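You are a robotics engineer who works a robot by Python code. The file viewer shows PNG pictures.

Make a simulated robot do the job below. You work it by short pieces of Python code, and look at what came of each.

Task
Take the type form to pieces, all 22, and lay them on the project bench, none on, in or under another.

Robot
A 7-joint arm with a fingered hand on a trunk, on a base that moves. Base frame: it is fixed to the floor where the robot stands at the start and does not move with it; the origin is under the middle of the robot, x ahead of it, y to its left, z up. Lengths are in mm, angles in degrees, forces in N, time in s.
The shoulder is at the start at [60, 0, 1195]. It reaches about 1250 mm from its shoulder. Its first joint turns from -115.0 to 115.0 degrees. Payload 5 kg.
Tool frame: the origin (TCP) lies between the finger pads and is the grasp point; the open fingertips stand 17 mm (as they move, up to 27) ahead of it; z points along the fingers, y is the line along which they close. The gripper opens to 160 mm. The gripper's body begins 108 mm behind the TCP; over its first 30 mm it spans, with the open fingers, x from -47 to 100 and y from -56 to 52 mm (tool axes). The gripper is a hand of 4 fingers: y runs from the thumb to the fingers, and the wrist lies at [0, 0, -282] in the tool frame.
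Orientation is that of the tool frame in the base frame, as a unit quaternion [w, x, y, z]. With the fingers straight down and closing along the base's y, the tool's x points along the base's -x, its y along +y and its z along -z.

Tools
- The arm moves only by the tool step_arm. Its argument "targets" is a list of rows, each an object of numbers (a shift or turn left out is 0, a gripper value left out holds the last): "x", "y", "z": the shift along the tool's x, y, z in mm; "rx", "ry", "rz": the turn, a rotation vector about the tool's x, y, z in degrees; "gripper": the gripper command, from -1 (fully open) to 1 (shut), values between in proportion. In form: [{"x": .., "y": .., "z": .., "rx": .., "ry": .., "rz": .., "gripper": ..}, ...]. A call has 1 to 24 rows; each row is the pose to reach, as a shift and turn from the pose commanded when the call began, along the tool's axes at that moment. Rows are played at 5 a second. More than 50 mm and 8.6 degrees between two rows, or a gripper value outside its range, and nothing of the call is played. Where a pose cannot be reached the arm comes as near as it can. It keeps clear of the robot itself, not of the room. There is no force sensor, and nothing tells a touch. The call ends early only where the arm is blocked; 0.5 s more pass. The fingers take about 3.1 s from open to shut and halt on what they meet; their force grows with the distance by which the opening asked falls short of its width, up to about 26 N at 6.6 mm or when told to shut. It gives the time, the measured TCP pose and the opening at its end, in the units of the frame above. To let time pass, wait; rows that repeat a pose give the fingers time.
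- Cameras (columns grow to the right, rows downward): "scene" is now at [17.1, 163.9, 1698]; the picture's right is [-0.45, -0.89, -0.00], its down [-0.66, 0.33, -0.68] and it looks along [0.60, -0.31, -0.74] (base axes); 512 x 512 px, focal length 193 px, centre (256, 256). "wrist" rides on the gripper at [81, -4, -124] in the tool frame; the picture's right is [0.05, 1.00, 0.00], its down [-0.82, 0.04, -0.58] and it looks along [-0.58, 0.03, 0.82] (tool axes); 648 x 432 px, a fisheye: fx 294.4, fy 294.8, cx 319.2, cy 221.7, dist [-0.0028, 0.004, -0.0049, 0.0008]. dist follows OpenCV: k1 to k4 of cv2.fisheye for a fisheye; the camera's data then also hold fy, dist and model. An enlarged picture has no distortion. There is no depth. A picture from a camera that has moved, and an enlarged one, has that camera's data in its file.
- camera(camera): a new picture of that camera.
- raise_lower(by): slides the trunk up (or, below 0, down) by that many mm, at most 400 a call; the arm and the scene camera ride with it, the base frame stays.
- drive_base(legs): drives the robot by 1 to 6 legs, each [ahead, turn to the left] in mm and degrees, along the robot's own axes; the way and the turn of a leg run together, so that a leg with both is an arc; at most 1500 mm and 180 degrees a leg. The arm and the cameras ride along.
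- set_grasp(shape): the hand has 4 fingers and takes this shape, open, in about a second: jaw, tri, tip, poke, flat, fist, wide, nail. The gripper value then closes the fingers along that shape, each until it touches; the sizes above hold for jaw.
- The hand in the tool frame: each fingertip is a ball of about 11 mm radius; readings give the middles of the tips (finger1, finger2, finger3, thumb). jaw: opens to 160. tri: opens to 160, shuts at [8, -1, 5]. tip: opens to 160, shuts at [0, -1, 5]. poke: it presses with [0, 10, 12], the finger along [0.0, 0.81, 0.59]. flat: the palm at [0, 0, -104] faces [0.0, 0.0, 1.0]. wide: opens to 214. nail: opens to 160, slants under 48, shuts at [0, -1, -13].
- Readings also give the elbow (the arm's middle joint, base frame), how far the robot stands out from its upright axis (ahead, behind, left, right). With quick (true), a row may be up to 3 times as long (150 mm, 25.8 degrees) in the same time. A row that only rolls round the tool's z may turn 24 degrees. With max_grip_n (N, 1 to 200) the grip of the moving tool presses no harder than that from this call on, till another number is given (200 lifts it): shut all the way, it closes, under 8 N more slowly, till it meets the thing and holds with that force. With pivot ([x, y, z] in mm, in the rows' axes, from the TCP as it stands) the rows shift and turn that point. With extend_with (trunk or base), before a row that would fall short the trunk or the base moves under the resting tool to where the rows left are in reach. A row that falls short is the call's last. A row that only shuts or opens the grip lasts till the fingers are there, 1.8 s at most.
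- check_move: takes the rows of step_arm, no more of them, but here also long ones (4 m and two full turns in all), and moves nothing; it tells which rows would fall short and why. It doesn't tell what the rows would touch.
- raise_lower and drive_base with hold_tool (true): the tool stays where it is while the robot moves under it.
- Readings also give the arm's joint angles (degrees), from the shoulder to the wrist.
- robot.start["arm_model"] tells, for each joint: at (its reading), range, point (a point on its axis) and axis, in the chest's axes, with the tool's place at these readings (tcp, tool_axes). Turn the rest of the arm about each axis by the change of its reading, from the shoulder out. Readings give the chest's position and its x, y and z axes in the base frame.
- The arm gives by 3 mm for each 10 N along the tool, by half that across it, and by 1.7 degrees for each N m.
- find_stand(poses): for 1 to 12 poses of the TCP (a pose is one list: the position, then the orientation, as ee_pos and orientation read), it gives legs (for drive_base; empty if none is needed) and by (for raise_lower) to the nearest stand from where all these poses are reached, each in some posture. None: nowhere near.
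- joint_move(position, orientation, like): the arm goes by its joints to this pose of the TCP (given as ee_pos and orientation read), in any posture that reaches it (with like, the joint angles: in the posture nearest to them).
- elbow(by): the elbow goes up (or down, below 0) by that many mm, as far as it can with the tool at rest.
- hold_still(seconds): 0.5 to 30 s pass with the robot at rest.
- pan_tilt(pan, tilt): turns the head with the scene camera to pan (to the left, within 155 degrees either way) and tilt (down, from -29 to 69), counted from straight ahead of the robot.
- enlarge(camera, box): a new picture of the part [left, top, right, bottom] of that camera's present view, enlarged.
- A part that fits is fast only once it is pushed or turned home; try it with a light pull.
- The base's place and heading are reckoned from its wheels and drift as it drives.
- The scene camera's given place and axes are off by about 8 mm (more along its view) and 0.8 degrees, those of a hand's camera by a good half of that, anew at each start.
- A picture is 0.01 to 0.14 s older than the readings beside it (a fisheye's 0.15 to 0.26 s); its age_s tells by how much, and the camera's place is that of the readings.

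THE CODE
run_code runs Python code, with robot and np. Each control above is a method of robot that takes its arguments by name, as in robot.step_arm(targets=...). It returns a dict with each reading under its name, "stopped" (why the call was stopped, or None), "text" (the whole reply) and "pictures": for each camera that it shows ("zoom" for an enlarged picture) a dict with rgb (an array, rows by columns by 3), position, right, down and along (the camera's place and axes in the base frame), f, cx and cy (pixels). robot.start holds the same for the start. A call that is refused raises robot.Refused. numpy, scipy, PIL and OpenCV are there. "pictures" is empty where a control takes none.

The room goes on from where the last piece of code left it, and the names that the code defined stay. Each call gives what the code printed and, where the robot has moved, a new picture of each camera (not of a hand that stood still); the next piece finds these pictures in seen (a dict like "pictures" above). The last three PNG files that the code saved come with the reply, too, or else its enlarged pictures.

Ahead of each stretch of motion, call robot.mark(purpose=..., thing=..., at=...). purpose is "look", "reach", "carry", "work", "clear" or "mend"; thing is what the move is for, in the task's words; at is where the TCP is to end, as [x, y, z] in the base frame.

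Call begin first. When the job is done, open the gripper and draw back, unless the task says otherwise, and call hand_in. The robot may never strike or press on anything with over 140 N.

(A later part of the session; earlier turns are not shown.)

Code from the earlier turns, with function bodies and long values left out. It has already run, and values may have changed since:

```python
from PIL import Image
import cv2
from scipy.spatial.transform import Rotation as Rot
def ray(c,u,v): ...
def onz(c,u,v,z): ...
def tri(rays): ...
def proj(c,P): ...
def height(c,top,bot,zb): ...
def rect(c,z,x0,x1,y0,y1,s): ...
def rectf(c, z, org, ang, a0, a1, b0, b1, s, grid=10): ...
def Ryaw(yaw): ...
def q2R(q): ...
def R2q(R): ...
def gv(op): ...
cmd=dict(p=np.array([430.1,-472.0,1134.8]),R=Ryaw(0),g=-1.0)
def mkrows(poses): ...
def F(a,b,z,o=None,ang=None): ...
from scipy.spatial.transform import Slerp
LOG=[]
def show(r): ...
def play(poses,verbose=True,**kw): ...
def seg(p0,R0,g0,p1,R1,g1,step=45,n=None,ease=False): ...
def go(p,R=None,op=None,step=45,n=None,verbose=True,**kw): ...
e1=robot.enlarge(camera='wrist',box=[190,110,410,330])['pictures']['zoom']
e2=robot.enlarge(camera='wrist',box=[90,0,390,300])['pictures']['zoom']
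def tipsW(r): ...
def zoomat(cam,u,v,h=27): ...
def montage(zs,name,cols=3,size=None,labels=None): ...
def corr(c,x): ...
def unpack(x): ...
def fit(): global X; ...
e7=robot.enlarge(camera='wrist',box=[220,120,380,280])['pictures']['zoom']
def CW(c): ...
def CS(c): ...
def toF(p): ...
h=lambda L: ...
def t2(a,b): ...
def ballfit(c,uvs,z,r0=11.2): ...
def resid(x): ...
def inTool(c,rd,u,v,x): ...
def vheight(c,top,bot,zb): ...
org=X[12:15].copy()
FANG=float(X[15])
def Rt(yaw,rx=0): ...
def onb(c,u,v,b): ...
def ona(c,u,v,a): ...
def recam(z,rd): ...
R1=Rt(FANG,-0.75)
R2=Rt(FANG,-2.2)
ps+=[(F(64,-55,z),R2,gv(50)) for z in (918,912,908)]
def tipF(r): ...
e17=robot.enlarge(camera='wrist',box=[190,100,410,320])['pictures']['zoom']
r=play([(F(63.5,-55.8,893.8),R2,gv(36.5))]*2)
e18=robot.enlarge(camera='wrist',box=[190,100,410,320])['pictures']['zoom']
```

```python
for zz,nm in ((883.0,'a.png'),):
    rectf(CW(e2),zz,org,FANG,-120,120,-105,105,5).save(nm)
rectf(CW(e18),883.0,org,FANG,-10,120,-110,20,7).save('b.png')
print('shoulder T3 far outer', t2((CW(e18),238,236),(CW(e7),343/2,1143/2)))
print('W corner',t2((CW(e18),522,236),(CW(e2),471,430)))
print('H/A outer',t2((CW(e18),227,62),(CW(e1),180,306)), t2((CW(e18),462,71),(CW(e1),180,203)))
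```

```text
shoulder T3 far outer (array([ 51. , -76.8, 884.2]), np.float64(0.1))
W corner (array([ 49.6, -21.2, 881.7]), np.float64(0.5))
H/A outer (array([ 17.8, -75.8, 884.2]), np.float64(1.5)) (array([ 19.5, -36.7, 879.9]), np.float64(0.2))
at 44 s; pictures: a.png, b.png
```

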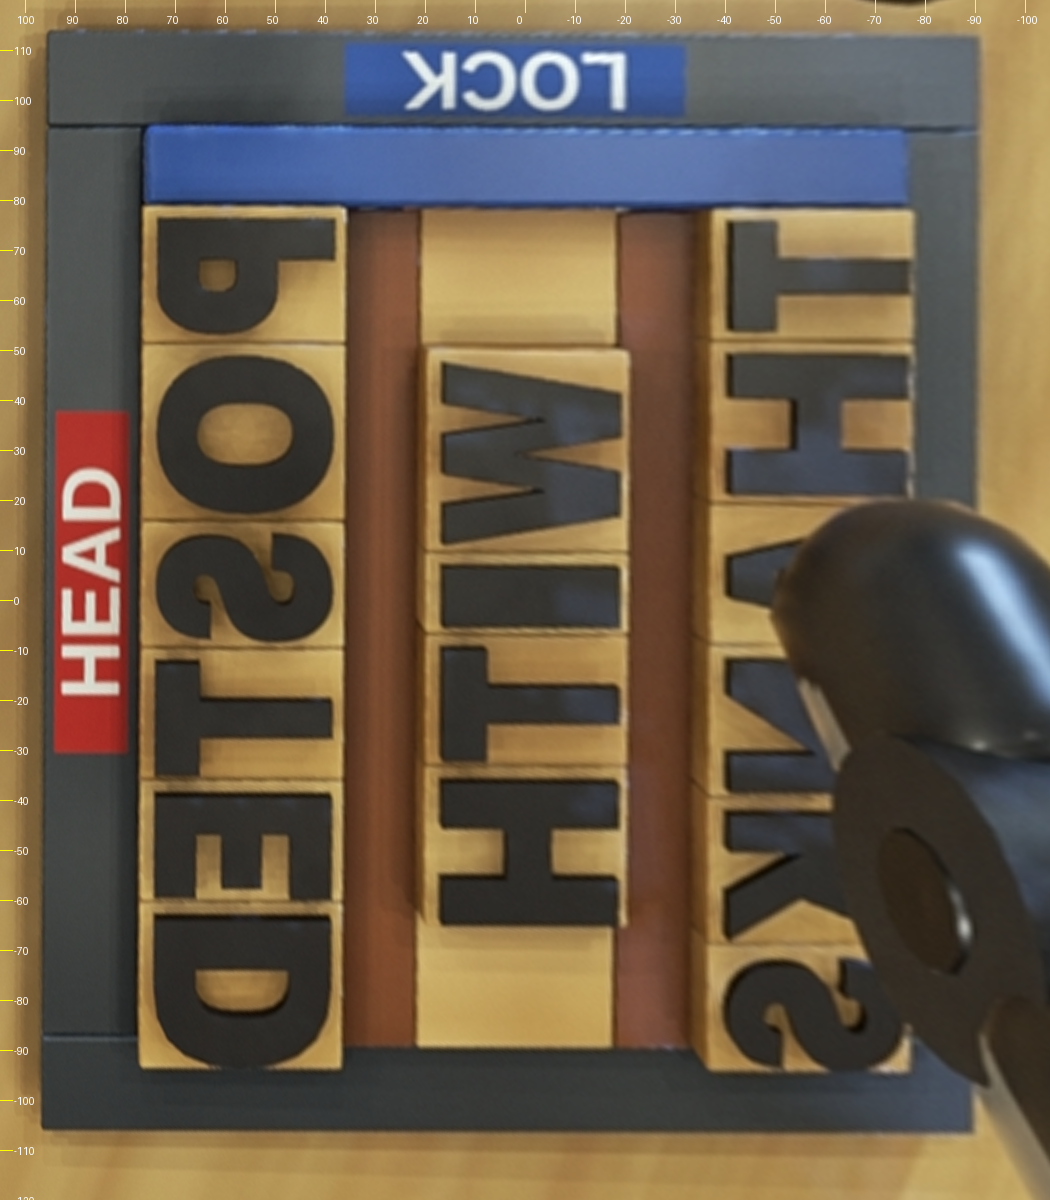

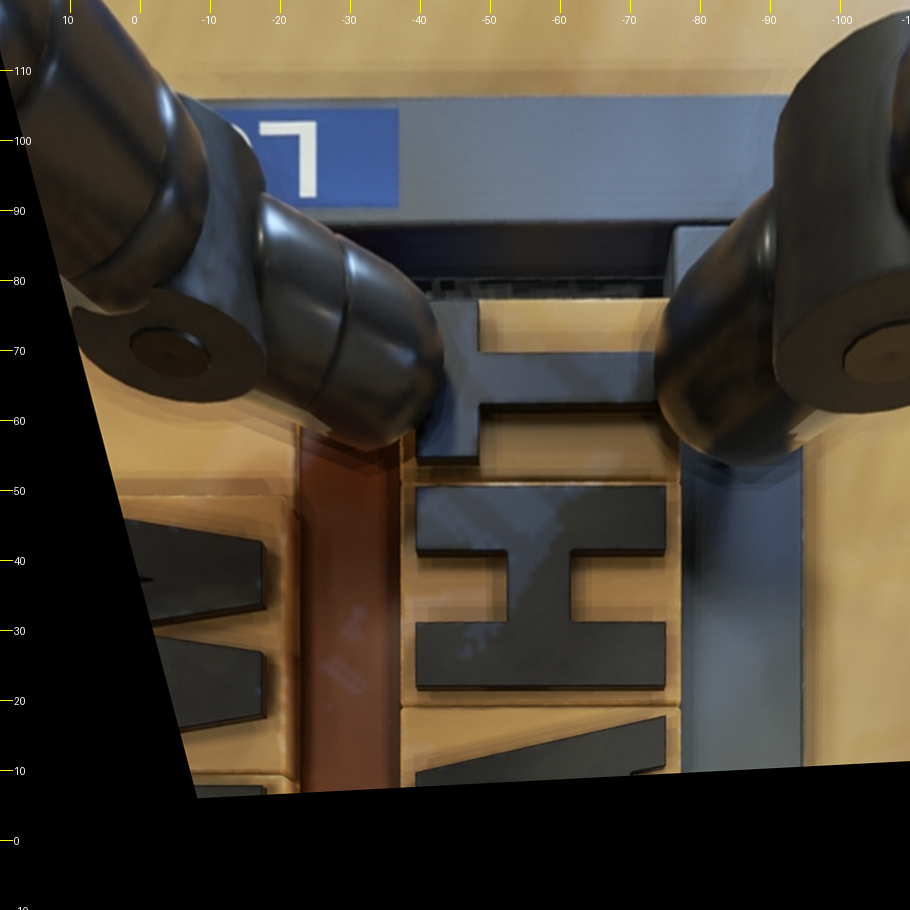

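```python
r=play([(F(63.5,-55.8,893.8),R2,gv(43))]*2)
print((Ryaw(FANG).inv()*q2R(r['orientation'])).as_rotvec(degrees=True),tipF(r))
e17=robot.enlarge(camera='wrist',box=[190,100,410,320])['pictures']['zoom']
e16=robot.enlarge(camera='scene',box=[222,238,248,264])['pictures']['zoom']
Image.fromarray(e16['rgb']).resize((1024,1024),Image.LANCZOS).save('c.png')
Image.fromarray(e17['rgb']).save('b.png')
print(r['text'])
```

```text
t 45.3 pos [787.4, -117.5, 895.3] err [ 0.5 -1.7  1.5] op 43.1 tips [[30.1, 125.3, -15.1], [-0.2, 31.1, 5.5], [-29.9, 125.5, -14.9], [-0.6, -34.8, 3.4]] stop None
[-2.2 -0.3 -0.1] [[64.1, -26.2, 891.0], [64.6, -92.1, 890.6]]
t: 45.3
ee_pos: [787.4, -117.5, 895.3]
orientation: [0.002, -0.026, 0.999, 0.019]
opening: 43.1
shape: tip
fingertips: [[30.1, 125.3, -15.1], [-0.2, 31.1, 5.5], [-29.9, 125.5, -14.9], [-0.6, -34.8, 3.4]]
joint angles: [31.3, 53.0, 32.2, 90.4, -32.6, 46.4, -79.6]
elbow: [430.4, -197.6, 1465.8]
joints allow a turn about the tool's z of: [310.0, -110.0]
trunk travel left (down, up): [-550.0, 440.0]
robot x, y, heading: [0.0, -1.4, 0.1]
stands out: [849.0, 310.0, 350.0, 350.0]
chest position: [0.1, -0.4, 1193.8]
chest axes: [[1.0, 0.0, 0.0002], [0.0, 1.0, 0.0001], [-0.0002, -0.0001, 1.0]]
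head pan, tilt: [-26.9, 47.4]
at 45 s; pictures: scene, wrist, c.png, b.png
```

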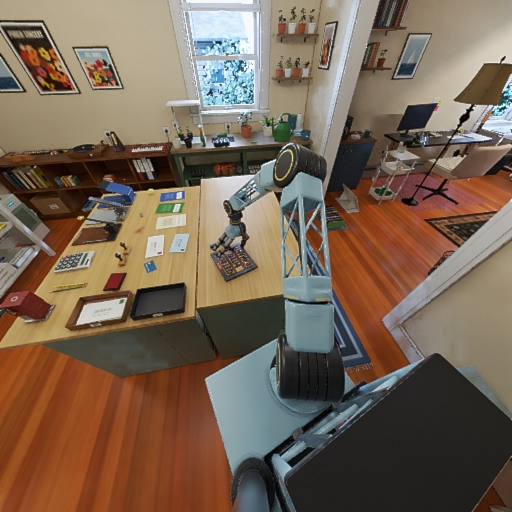

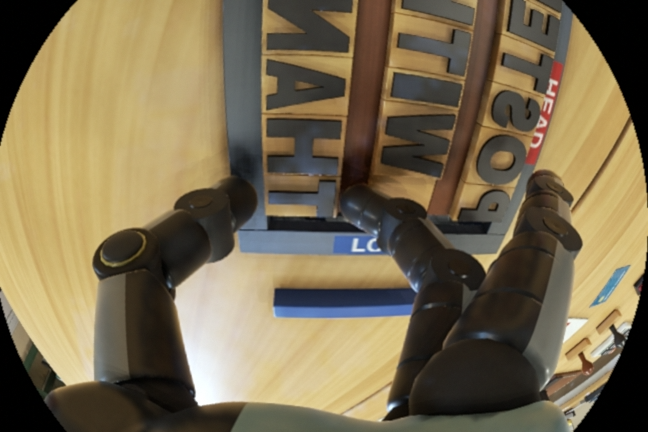

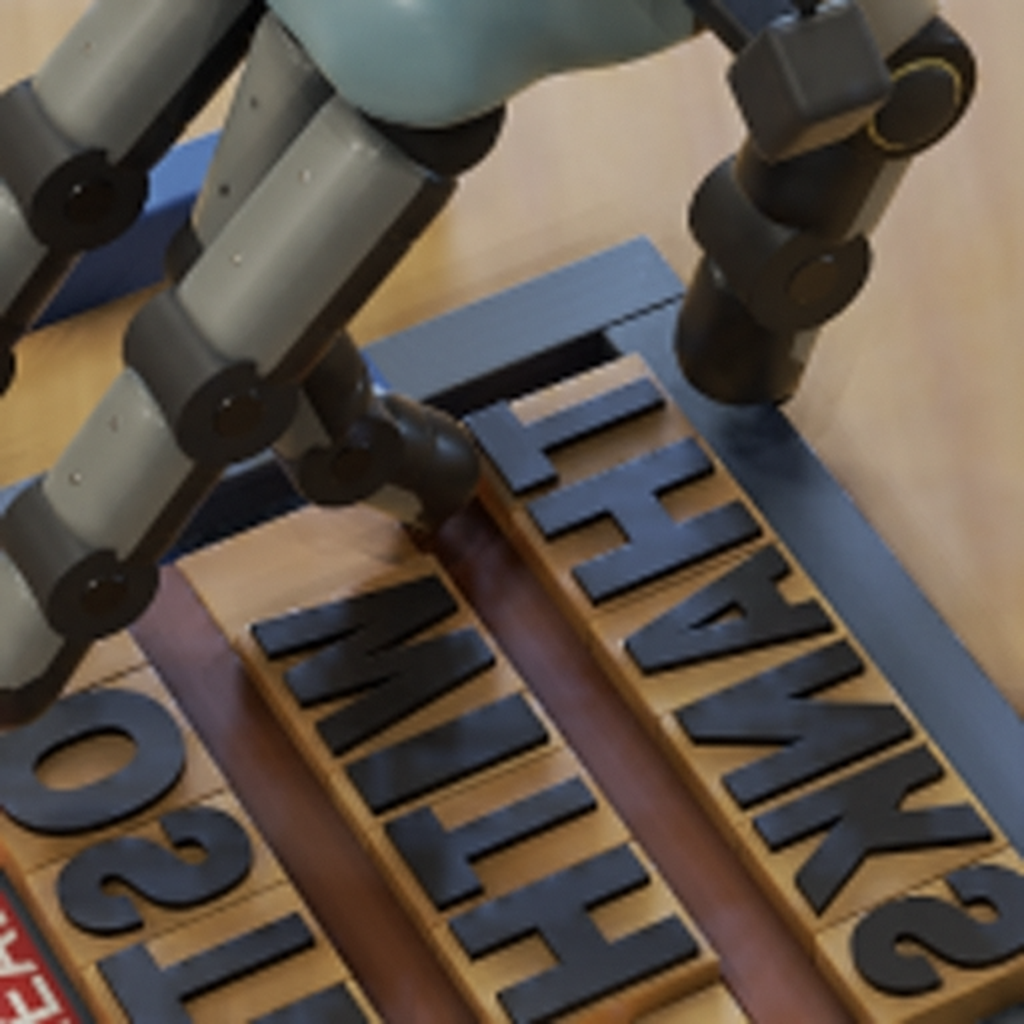

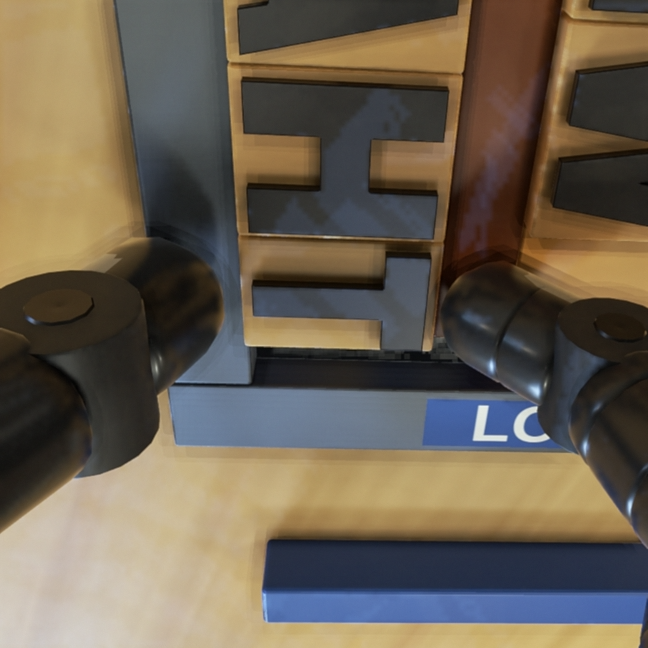

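```python
r=robot.hold_still(seconds=0.5);show(r);print(r['chest position'],tipF(r))
e19=robot.enlarge(camera='wrist',box=[190,100,410,320])['pictures']['zoom']
def shift(a,b,box):
    A=cv2.cvtColor(a['rgb'],cv2.COLOR_RGB2GRAY).astype(np.float32)[box[1]:box[3],box[0]:box[2]];B=cv2.cvtColor(b['rgb'],cv2.COLOR_RGB2GRAY).astype(np.float32)[box[1]:box[3],box[0]:box[2]]
    return cv2.phaseCorrelate(A,B,cv2.createHanningWindow(A.shape[::-1],cv2.CV_32F))
print(shift(e17,e19,(220,20,470,230)),shift(e18,e19,(220,20,470,230)),shift(e18,e19,(200,480,500,640)))
print(e17['position'],e18['position'],e19['position'])
for c,r_ in LOG[-8:]: print(r_['t'],r_['chest position'],np.array(r_['ee_pos'])-c['p'])
```

```text
t 45.8 pos [787.4, -117.6, 895.2] err [ 0.5 -1.8  1.4] op 45.2 tips [[30.1, 125.3, -15.1], [-0.7, 32.8, 5.9], [-29.9, 125.5, -14.9], [-0.6, -34.8, 3.4]] stop None
[0.1, -0.4, 1193.8] [[64.5, -24.6, 890.6], [64.6, -92.2, 890.5]]
((2.068759226078811, -0.019676015497168464), 0.7225005525659631) ((2.9839661511521456, 1.2364392381918066), 0.6036062506216544) ((1.7356411209312625, 1.2358786461077216), 0.8718637164433797)
[ 707.1 -130.8 1020.1] [ 706.2 -130.6 1019.3] [ 707.1 -130.9 1020. ]
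30.0 [1.0, -0.4, 1195.4] [ 1.4 -1.6  0. ]
31.7 [1.7, -0.5, 1195.3] [-0.1  0.5 -1.9]
34.9 [0.0, -0.3, 1194.3] [ 0.2  0.  -1.9]
35.8 [-0.1, -0.3, 1194.0] [ 1.  -0.4  0.8]
41.2 [0.1, -0.5, 1193.8] [ 0.9 -1.2  2.3]
42.6 [-0.0, -0.3, 1194.0] [ 1.  -1.   3.4]
44.0 [-0.0, -0.3, 1193.8] [ 1.1 -1.4  3.9]
45.3 [0.1, -0.4, 1193.8] [ 0.5 -1.7  1.5]
at 46 s; pictures: scene, wrist, 121_zoom.png
```

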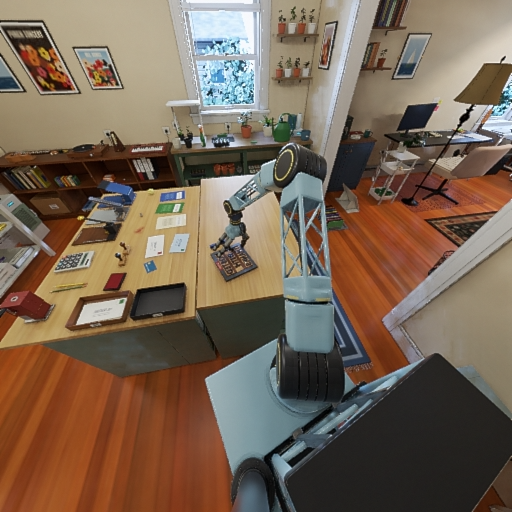

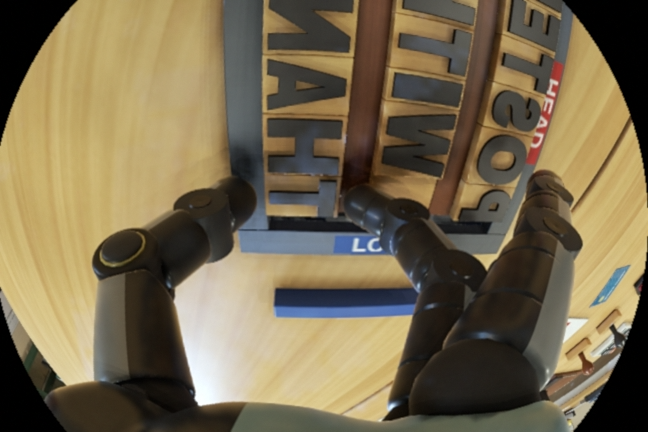

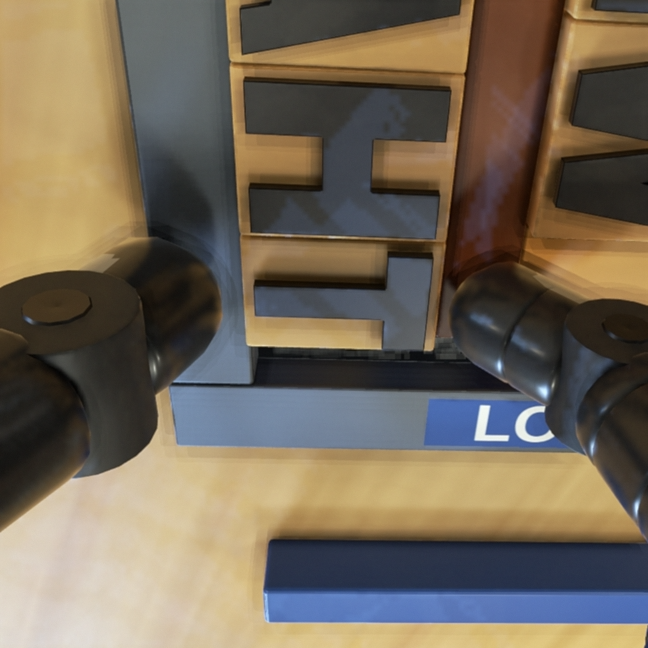

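```python
R0=Rt(FANG,0)
robot.mark(purpose='work',thing='outer lines of type',at=[float(v) for v in F(-87,1,896)])
way=[(63.5,-55.8,906,46),(55,-53,918,55),(20,-42,924,66),(-20,-28,925,77),(-60,-14,924,87),(-95,-3,919,90),(-108,1,910,90),(-109,1,901,90),(-109,1,896.5,90)]
sl=Slerp([0,1],Rot.concatenate([R2,R0]))
r=play([(F(a,b,z),sl(min(1,i/5)),gv(o)) for i,(a,b,z,o) in enumerate(way)])
print(tipF(r))
e16=robot.enlarge(camera='scene',box=[205,235,265,295])['pictures']['zoom']
e17=robot.enlarge(camera='wrist',box=[130,100,470,330])['pictures']['zoom']
```

```text
t 48.0 pos [611.8, -68.3, 895.7] err [ 0.  -0.6 -0.8] op 88.8 tips [[30.1, 125.3, -15.1], [-0.5, 54.9, 5.7], [-29.9, 125.5, -14.9], [-0.8, -58.7, 3.9]] stop None
[[-108.6, 55.3, 889.9], [-108.1, -58.3, 891.9]]
at 48 s; pictures: scene, wrist, 124_zoom.png, 125_zoom.png
```

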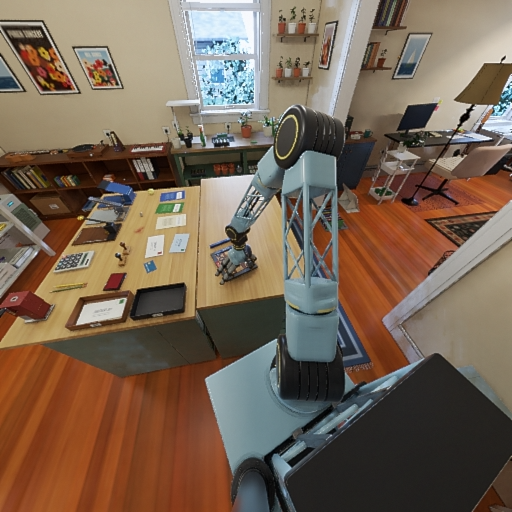

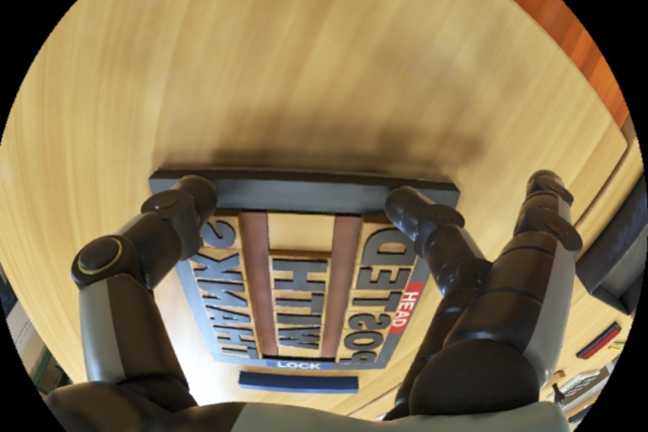

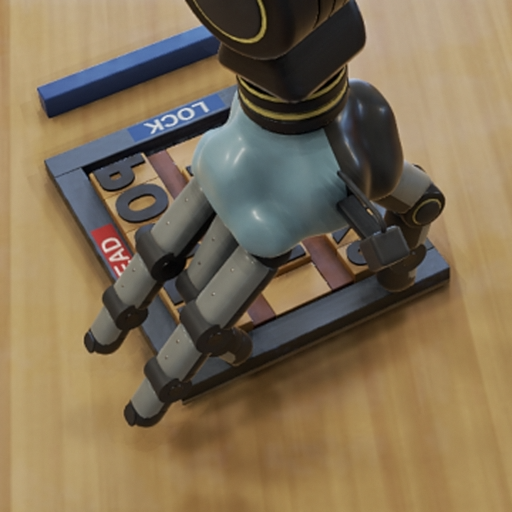

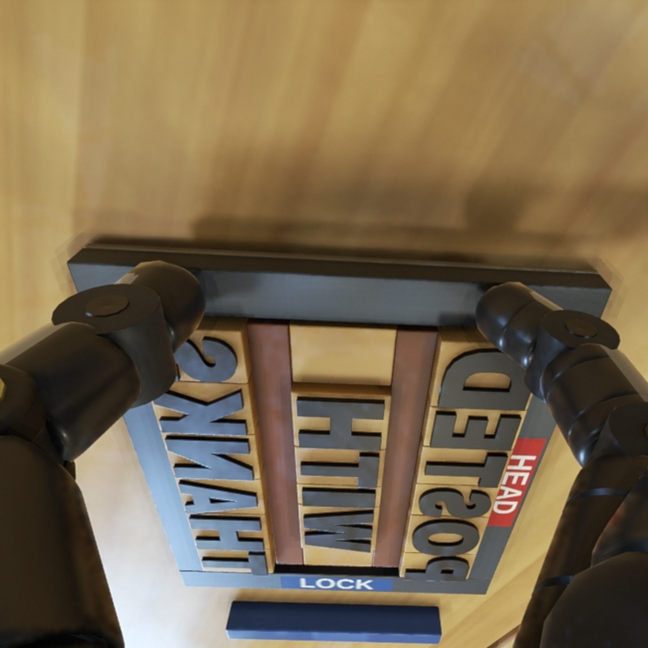

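```python
r=play([(F(a,1,896),R0,gv(90)) for a in (-103,-97,-91,-87.5)])
print(tipF(r))
e16=robot.enlarge(camera='scene',box=[205,235,265,295])['pictures']['zoom']
e17=robot.enlarge(camera='wrist',box=[170,150,450,400])['pictures']['zoom']
rectf(CS(e16),883,org,FANG,-120,120,-105,105,4).save('a.png')
rectf(CW(e17),883,org,FANG,-120,120,-105,105,4).save('b.png')
```

```text
t 49.1 pos [633.0, -67.9, 895.7] err [-0.3 -1.2 -0.3] op 88.6 tips [[30.1, 125.3, -15.1], [-0.5, 54.9, 5.7], [-29.9, 125.5, -14.9], [-0.8, -58.7, 3.9]] stop None
[[-87.4, 54.7, 890.0], [-86.9, -58.9, 891.8]]
at 49 s; pictures: scene, wrist, a.png, b.png
```

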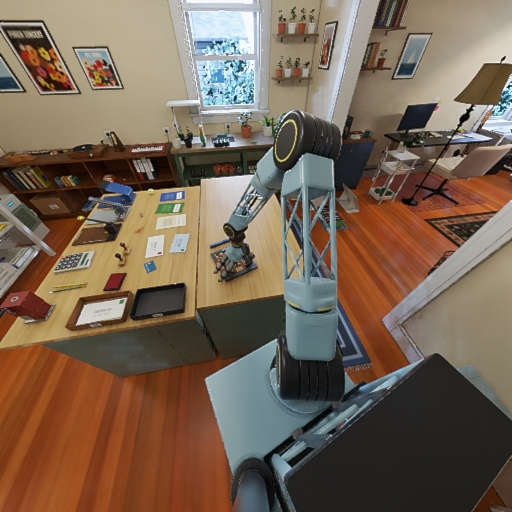

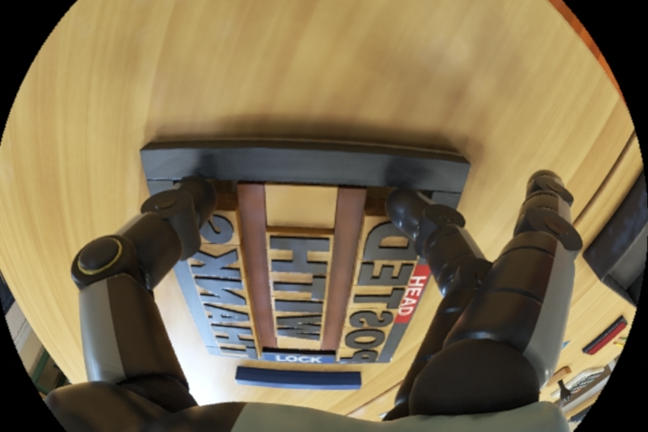

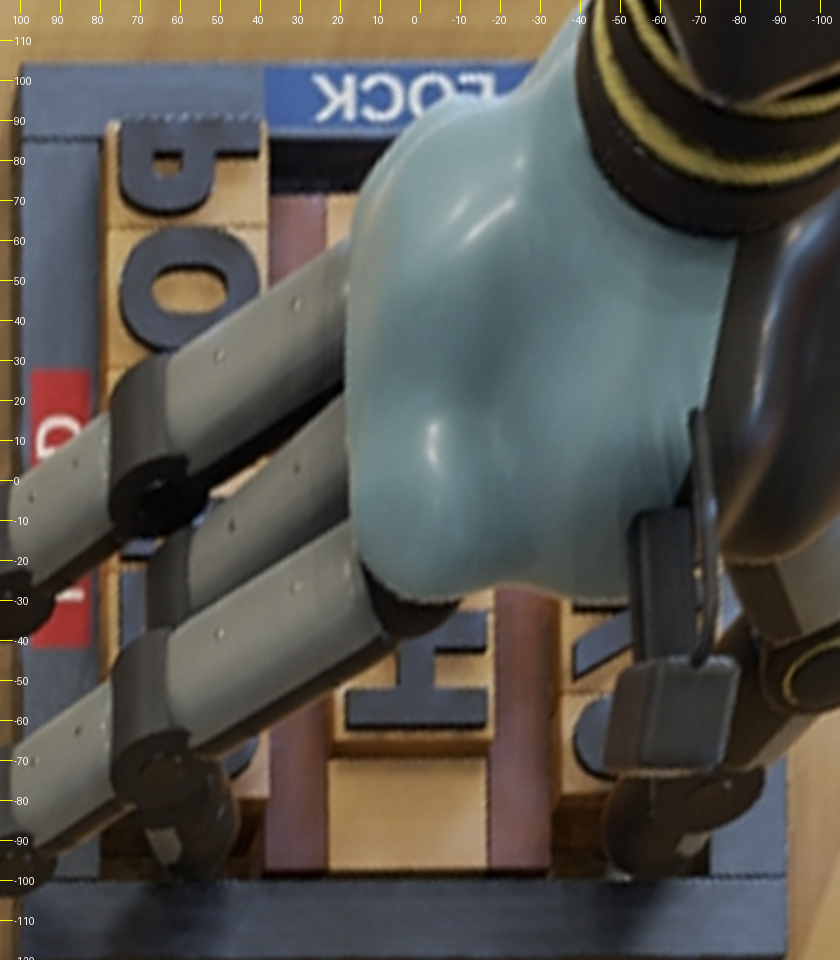

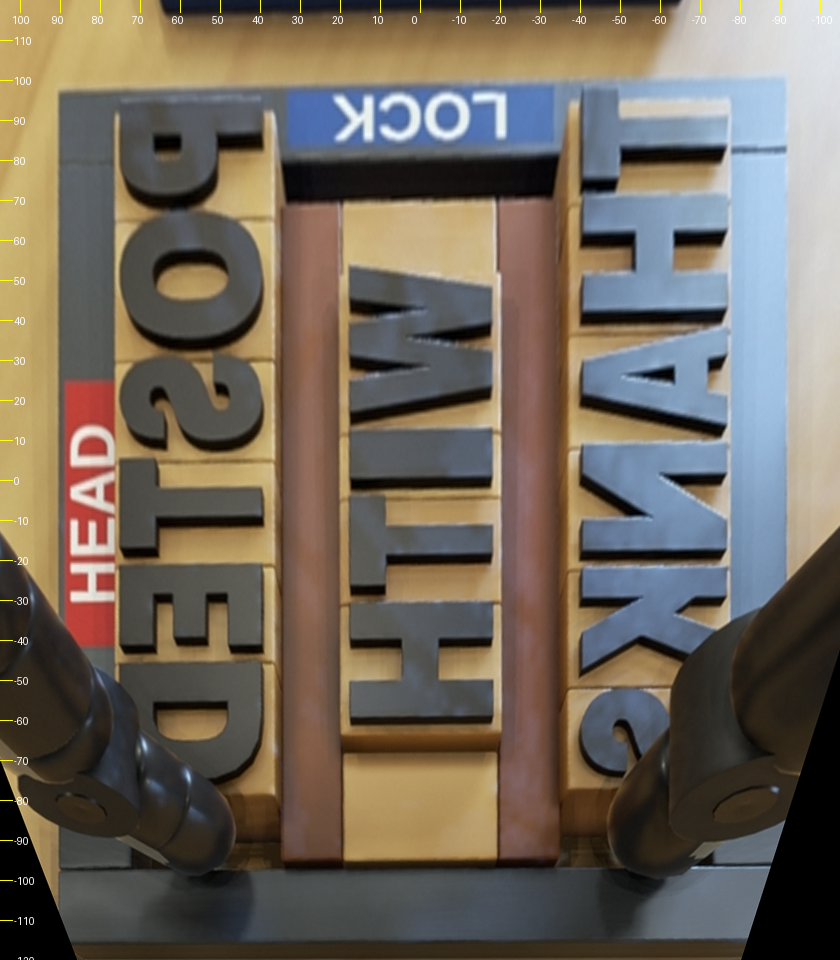

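```python
Rp=Rt(FANG-1.3,0)
r=play([(F(-85.5,1,896),Rp,gv(90))]*2)
R3=Rt(FANG,-2.9)
robot.mark(purpose='reach',thing='letter P',at=[float(v) for v in F(87.3,56.5,893)])
way=[(-88,1,904,88),(-80,4,918,80),(-45,16,925,68),(-5,29,927,56),(35,41,926,46),(70,52,921,43),(85,56,914,43),(87.3,56.5,908,43),(87.3,56.5,905,43),(87.3,56.5,905,43)]
sl=Slerp([0,1],Rot.concatenate([Rp,R3]))
r=play([(F(a,b,z),sl(min(1,i/5)),gv(o)) for i,(a,b,z,o) in enumerate(way)])
print(tipF(r))
e17=robot.enlarge(camera='wrist',box=[200,110,400,310])['pictures']['zoom']
Image.fromarray(e17['rgb']).resize((1296,1296),Image.LANCZOS).save('b.png')
rectf(CW(e17),875.5,org,FANG,20,125,-10,120,7).save('a.png')
```

```text
t 49.7 pos [635.2, -66.9, 894.1] err [-0.1 -0.3 -1.9] op 89.1 tips [[30.1, 125.3, -15.1], [-0.5, 54.9, 5.7], [-29.9, 125.5, -14.9], [-0.8, -58.7, 3.9]] stop None
t 51.9 pos [805.9, -4.6, 904.2] err [ 0.8 -2.1 -0.8] op 42.4 tips [[30.1, 124.7, -14.5], [0.0, 32.0, 6.1], [-29.9, 124.1, -13.6], [-0.6, -35.9, 4.0]] stop None
[[88.0, 86.6, 899.7], [88.6, 18.7, 898.4]]
at 52 s; pictures: scene, wrist, b.png, a.png
```

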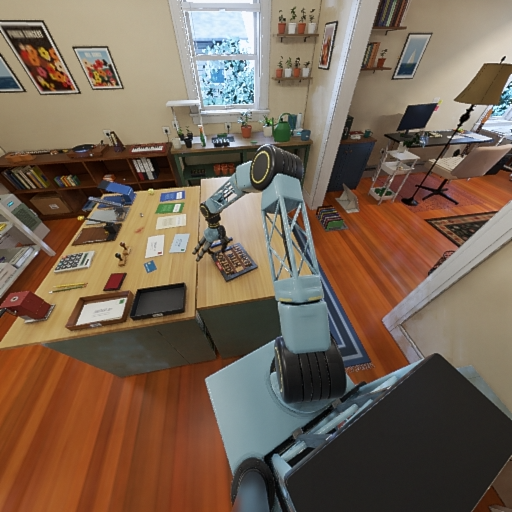

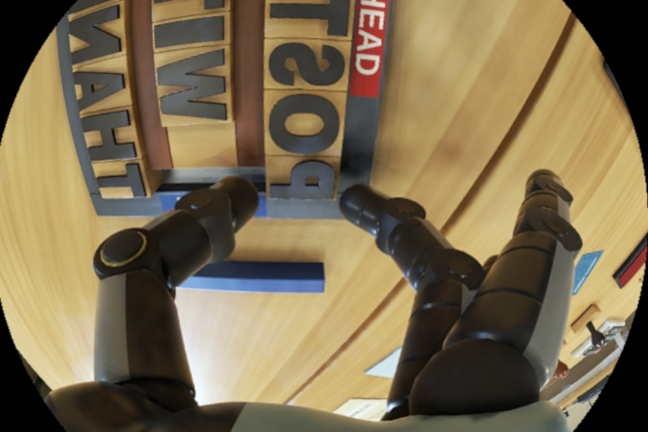

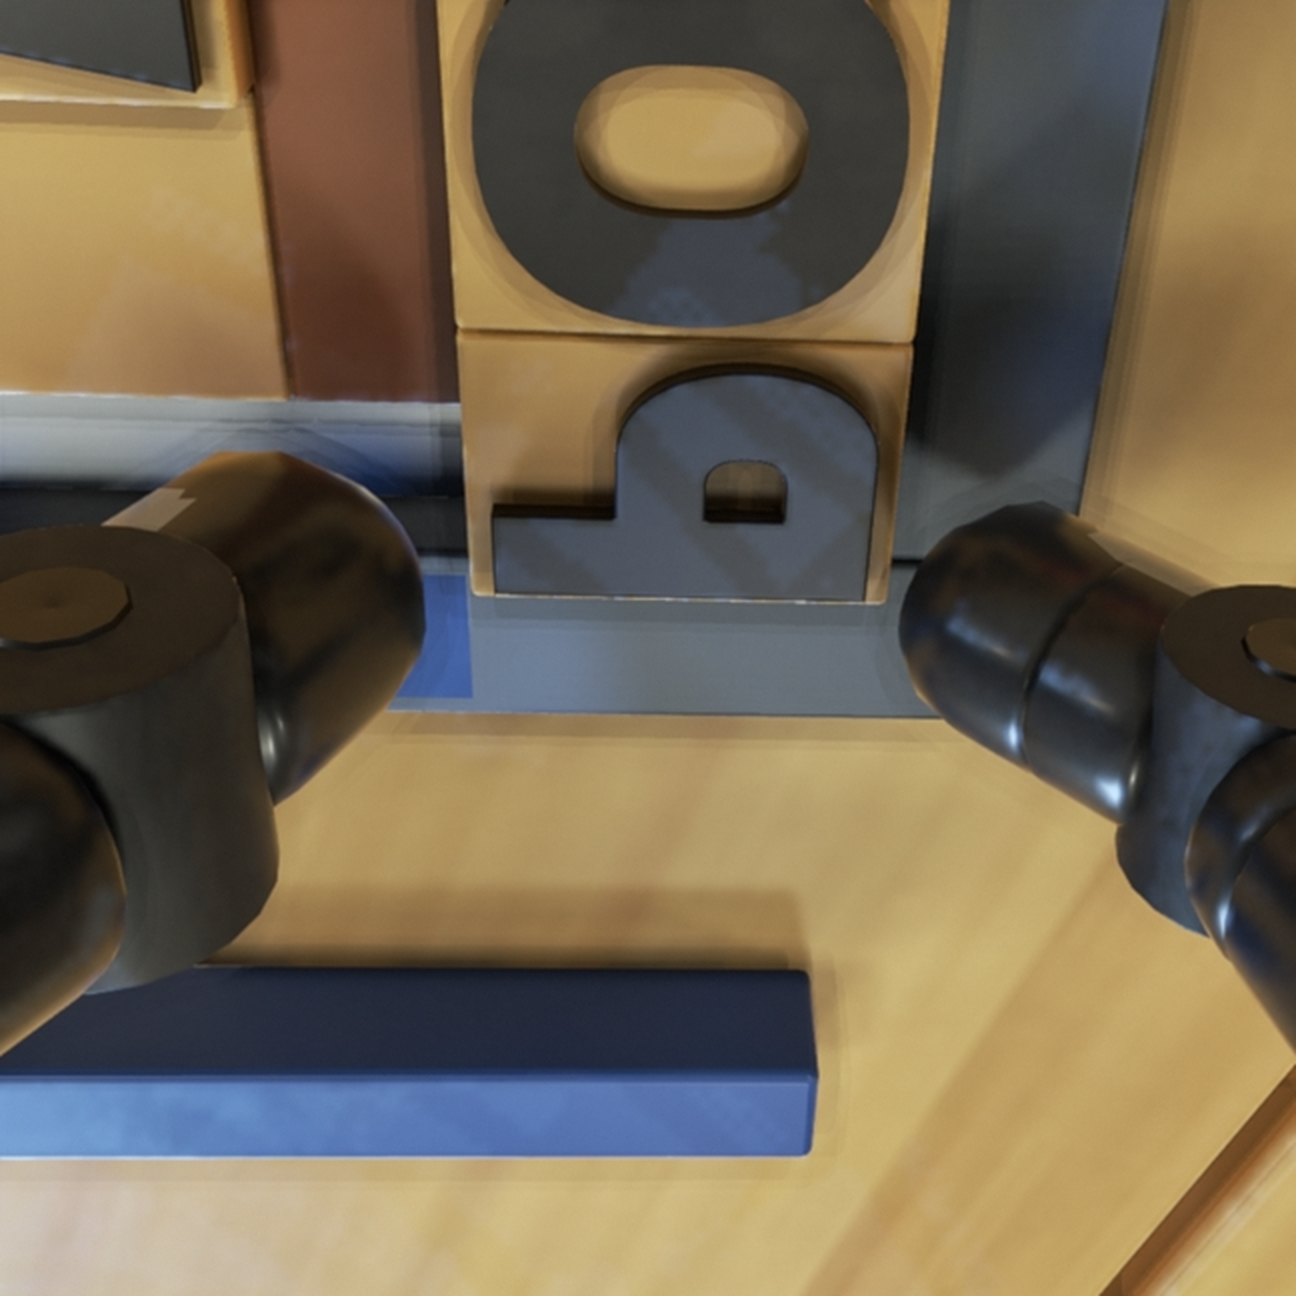

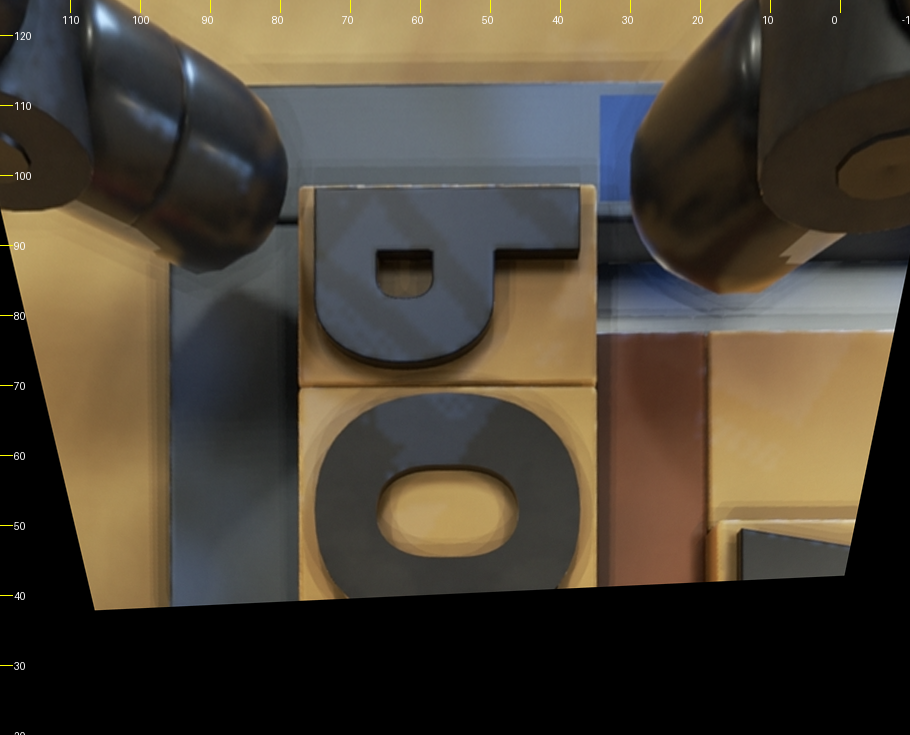

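```python
Tn=tipsW(r)
print(ballfit(CW(e17),h([(425,620),(415,565),(385,510),(335,472),(410,680)]),Tn[3][2],12.5))
print(ballfit(CW(e17),h([(900,620),(912,575),(945,535),(990,510),(910,680),(945,715)]),Tn[1][2],11))
print('DIP discs',toF(onz(CW(e17),55/2,603/2,Tn[3][2]+24)))
print('reglet end',toF(onz(CW(e17),290/2,399/2,877)),'wall',toF(onz(CW(e17),445/2,556/2,874.5)),toF(onz(CW(e17),905/2,562/2,874.5)),'P',toF(onz(CW(e17),472/2,595/2,883)),toF(onz(CW(e17),885/2,604/2,883)),toF(onz(CW(e17),460/2,330/2,883)))
print(toF(r['ee_pos']),(Ryaw(FANG).inv()*q2R(r['orientation'])).as_rotvec(degrees=True))
```

```text
(array([ 86.6,  20.5, 898.4]), np.float64(13.2), np.float64(0.05))
(array([ 85.4,  85.7, 899.7]), np.float64(10.4), np.float64(0.08))
DIP discs [ 71.2  12.3 922.4]
reglet end [ 76.8  19.3 877. ] wall [ 94.7  32.3 874.5] [ 93.9  79.  874.5] P [ 94.   35.9 883. ] [ 93.8  76.2 883. ] [ 66.8  36.2 883. ]
[ 88.   54.3 904.2] [-2.9  0.   0. ]
at 52 s; pictures: none, as the robot has not moved
```

```python
r=play([(F(86.5,58,z),R3,gv(43)) for z in (900,896,893.3,893.3)],max_grip_n=8)
def rep(r): print('   rot',(Ryaw(FANG).inv()*q2R(r['orientation'])).as_rotvec(degrees=True),'tips',tipF(r))
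rep(r)
e17=robot.enlarge(camera='wrist',box=[200,110,400,310])['pictures']['zoom']
print(toF(e17['position']))
e16=robot.enlarge(camera='scene',box=[205,235,237,267])['pictures']['zoom']
```

```text
t 52.9 pos [805.4, -1.4, 896.1] err [ 1.2 -0.4  2.8] op 42.9 tips [[30.1, 124.7, -14.5], [0.0, 32.0, 6.1], [-29.6, 124.9, -15.0], [-0.5, -34.8, 4.3]] stop None
   rot [-2.4 -0.4  0.1] tips [[87.8, 89.8, 891.3], [88.1, 23.0, 890.4]]
[   4.5   46.3 1019.8]
at 53 s; pictures: scene, wrist, 136_zoom.png, 137_zoom.png
```

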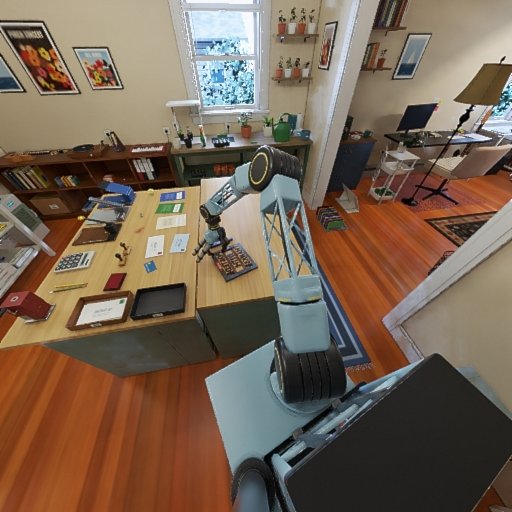

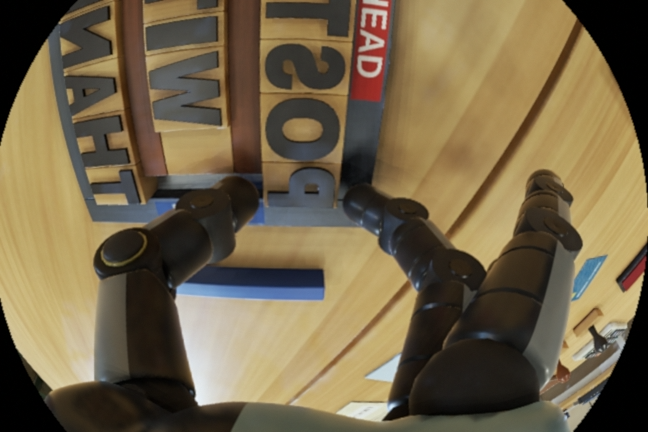

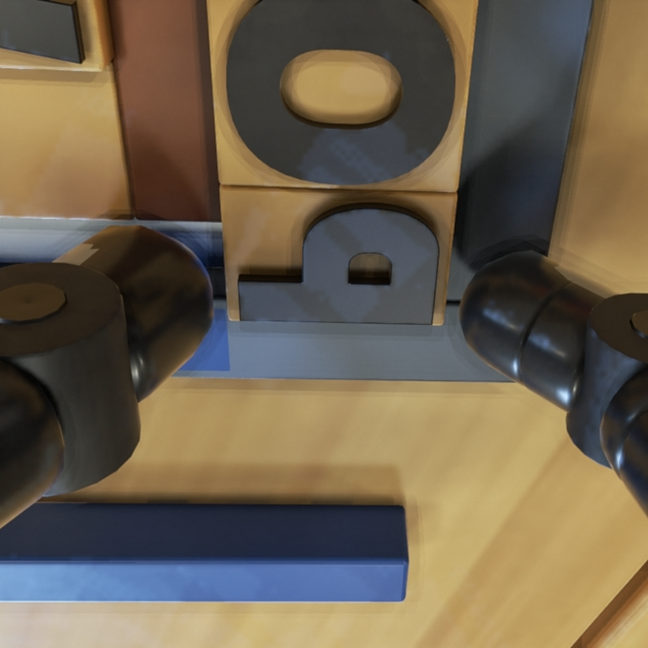

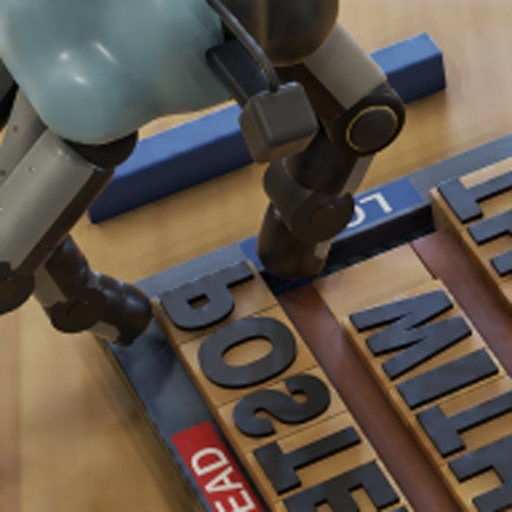

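```python
Tn=tipsW(r)
print(ballfit(CW(e17),[(213,310),(208,283),(192,255),(167,236),(205,340)],Tn[3][2],12.5))
print('reglet end',toF(onz(CW(e17),135,220,877)),'wall',toF(onz(CW(e17),222,299,874.5)),toF(onz(CW(e17),455,301,874.5)))
r=play([(F(85,57.5,897),R3,gv(43)),(F(84.7,57.5,895.5),R3,gv(43)),(F(84.7,57.5,893.3),R3,gv(43)),(F(84.7,57.5,893.3),R3,gv(43))])
rep(r)
e17=robot.enlarge(camera='wrist',box=[200,110,400,310])['pictures']['zoom']
Tn=tipsW(r)
print(toF(e17['position']))
e16=robot.enlarge(camera='scene',box=[205,235,237,267])['pictures']['zoom']
```

```text
(array([ 86.8,  21. , 890.4]), np.float64(13.1), np.float64(0.04))
reglet end [ 77.2  19.3 877. ] wall [ 94.9  33.4 874.5] [ 93.7  78.9 874.5]
t 53.8 pos [804.0, -0.7, 892.5] err [ 1.6  0.9 -0.8] op 42.4 tips [[30.1, 124.7, -14.5], [0.0, 32.0, 6.1], [-29.6, 124.9, -15.0], [-0.5, -34.8, 4.3]] stop None
   rot [-2.8 -0.1 -0.1] tips [[86.3, 90.6, 887.9], [86.9, 23.8, 886.5]]
[   3.1   47.  1016.9]
at 54 s; pictures: scene, wrist, 140_zoom.png, 141_zoom.png
```

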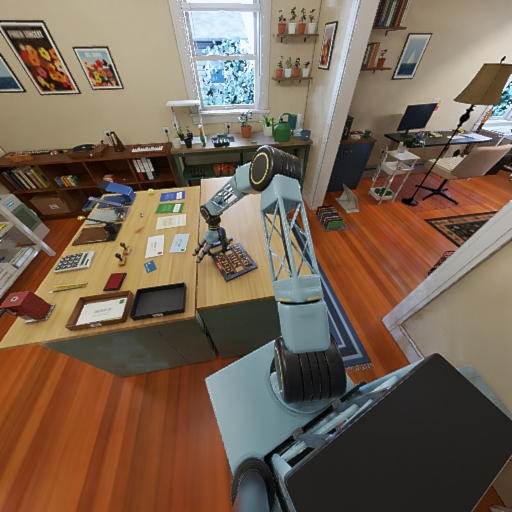

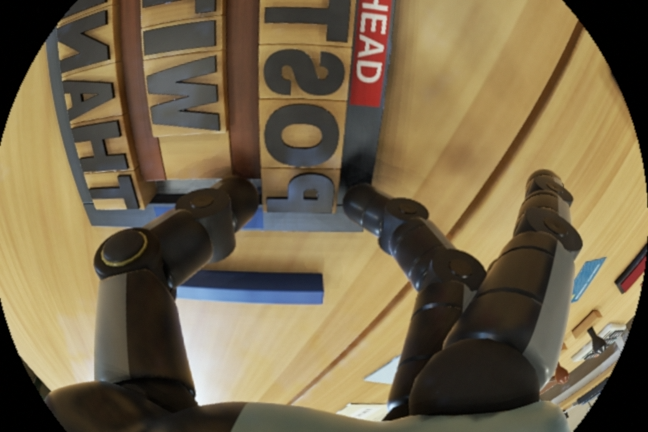

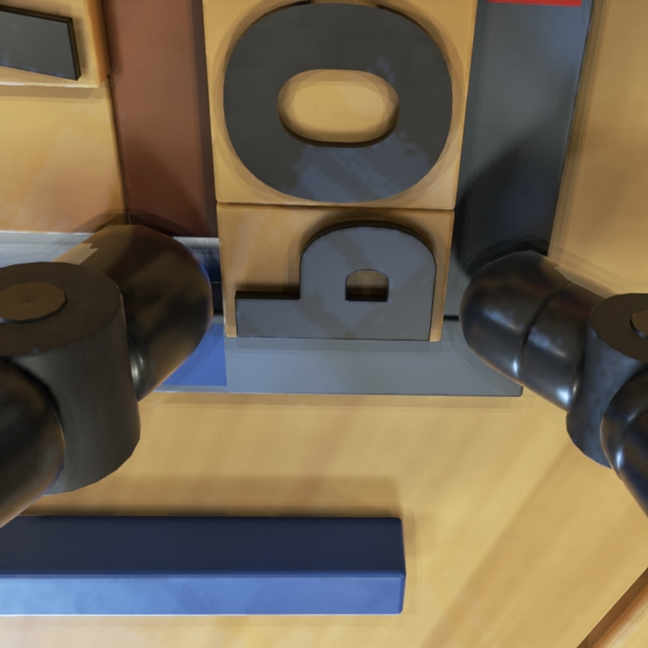

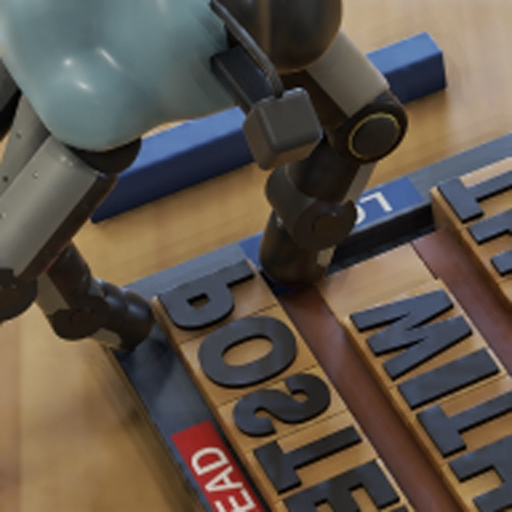

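```python
r=play([(F(84.7,57,893),R3,gv(35.5))]*4,max_grip_n=8);rep(r)
e17=robot.enlarge(camera='wrist',box=[200,110,400,310])['pictures']['zoom']
robot.mark(purpose='carry',thing='letter P',at=[float(v) for v in F(84.7,57,915)])
r=play([(F(84.7,57,z),R3,gv(35.5)) for z in (895.5,899,903)]);rep(r)
e18=robot.enlarge(camera='wrist',box=[200,110,400,310])['pictures']['zoom']
e16=robot.enlarge(camera='scene',box=[205,235,237,267])['pictures']['zoom']
```

```text
t 55.6 pos [801.8, -2.4, 891.9] err [-0.6 -0.3 -1.1] op 37.7 tips [[29.9, 96.7, 4.2], [-0.2, 27.0, 4.1], [-30.0, 103.8, -0.1], [-0.1, -30.8, 3.9]] stop None
   rot [-2.9 -0.1  0. ] tips [[84.2, 83.9, 889.2], [84.1, 26.2, 886.5]]
t 56.7 pos [803.2, -1.8, 899.9] err [ 0.8  0.3 -3.1] op 30.2 tips [[29.9, 106.3, -1.1], [0.3, 22.8, 5.8], [-29.5, 106.9, -0.9], [-0.5, -26.3, 2.8]] stop None
   rot [-3.  -0.1  0. ] tips [[85.2, 80.3, 895.3], [86.0, 31.2, 895.7]]
at 57 s; pictures: scene, wrist, 144_zoom.png, 146_zoom.png, 147_zoom.png
```

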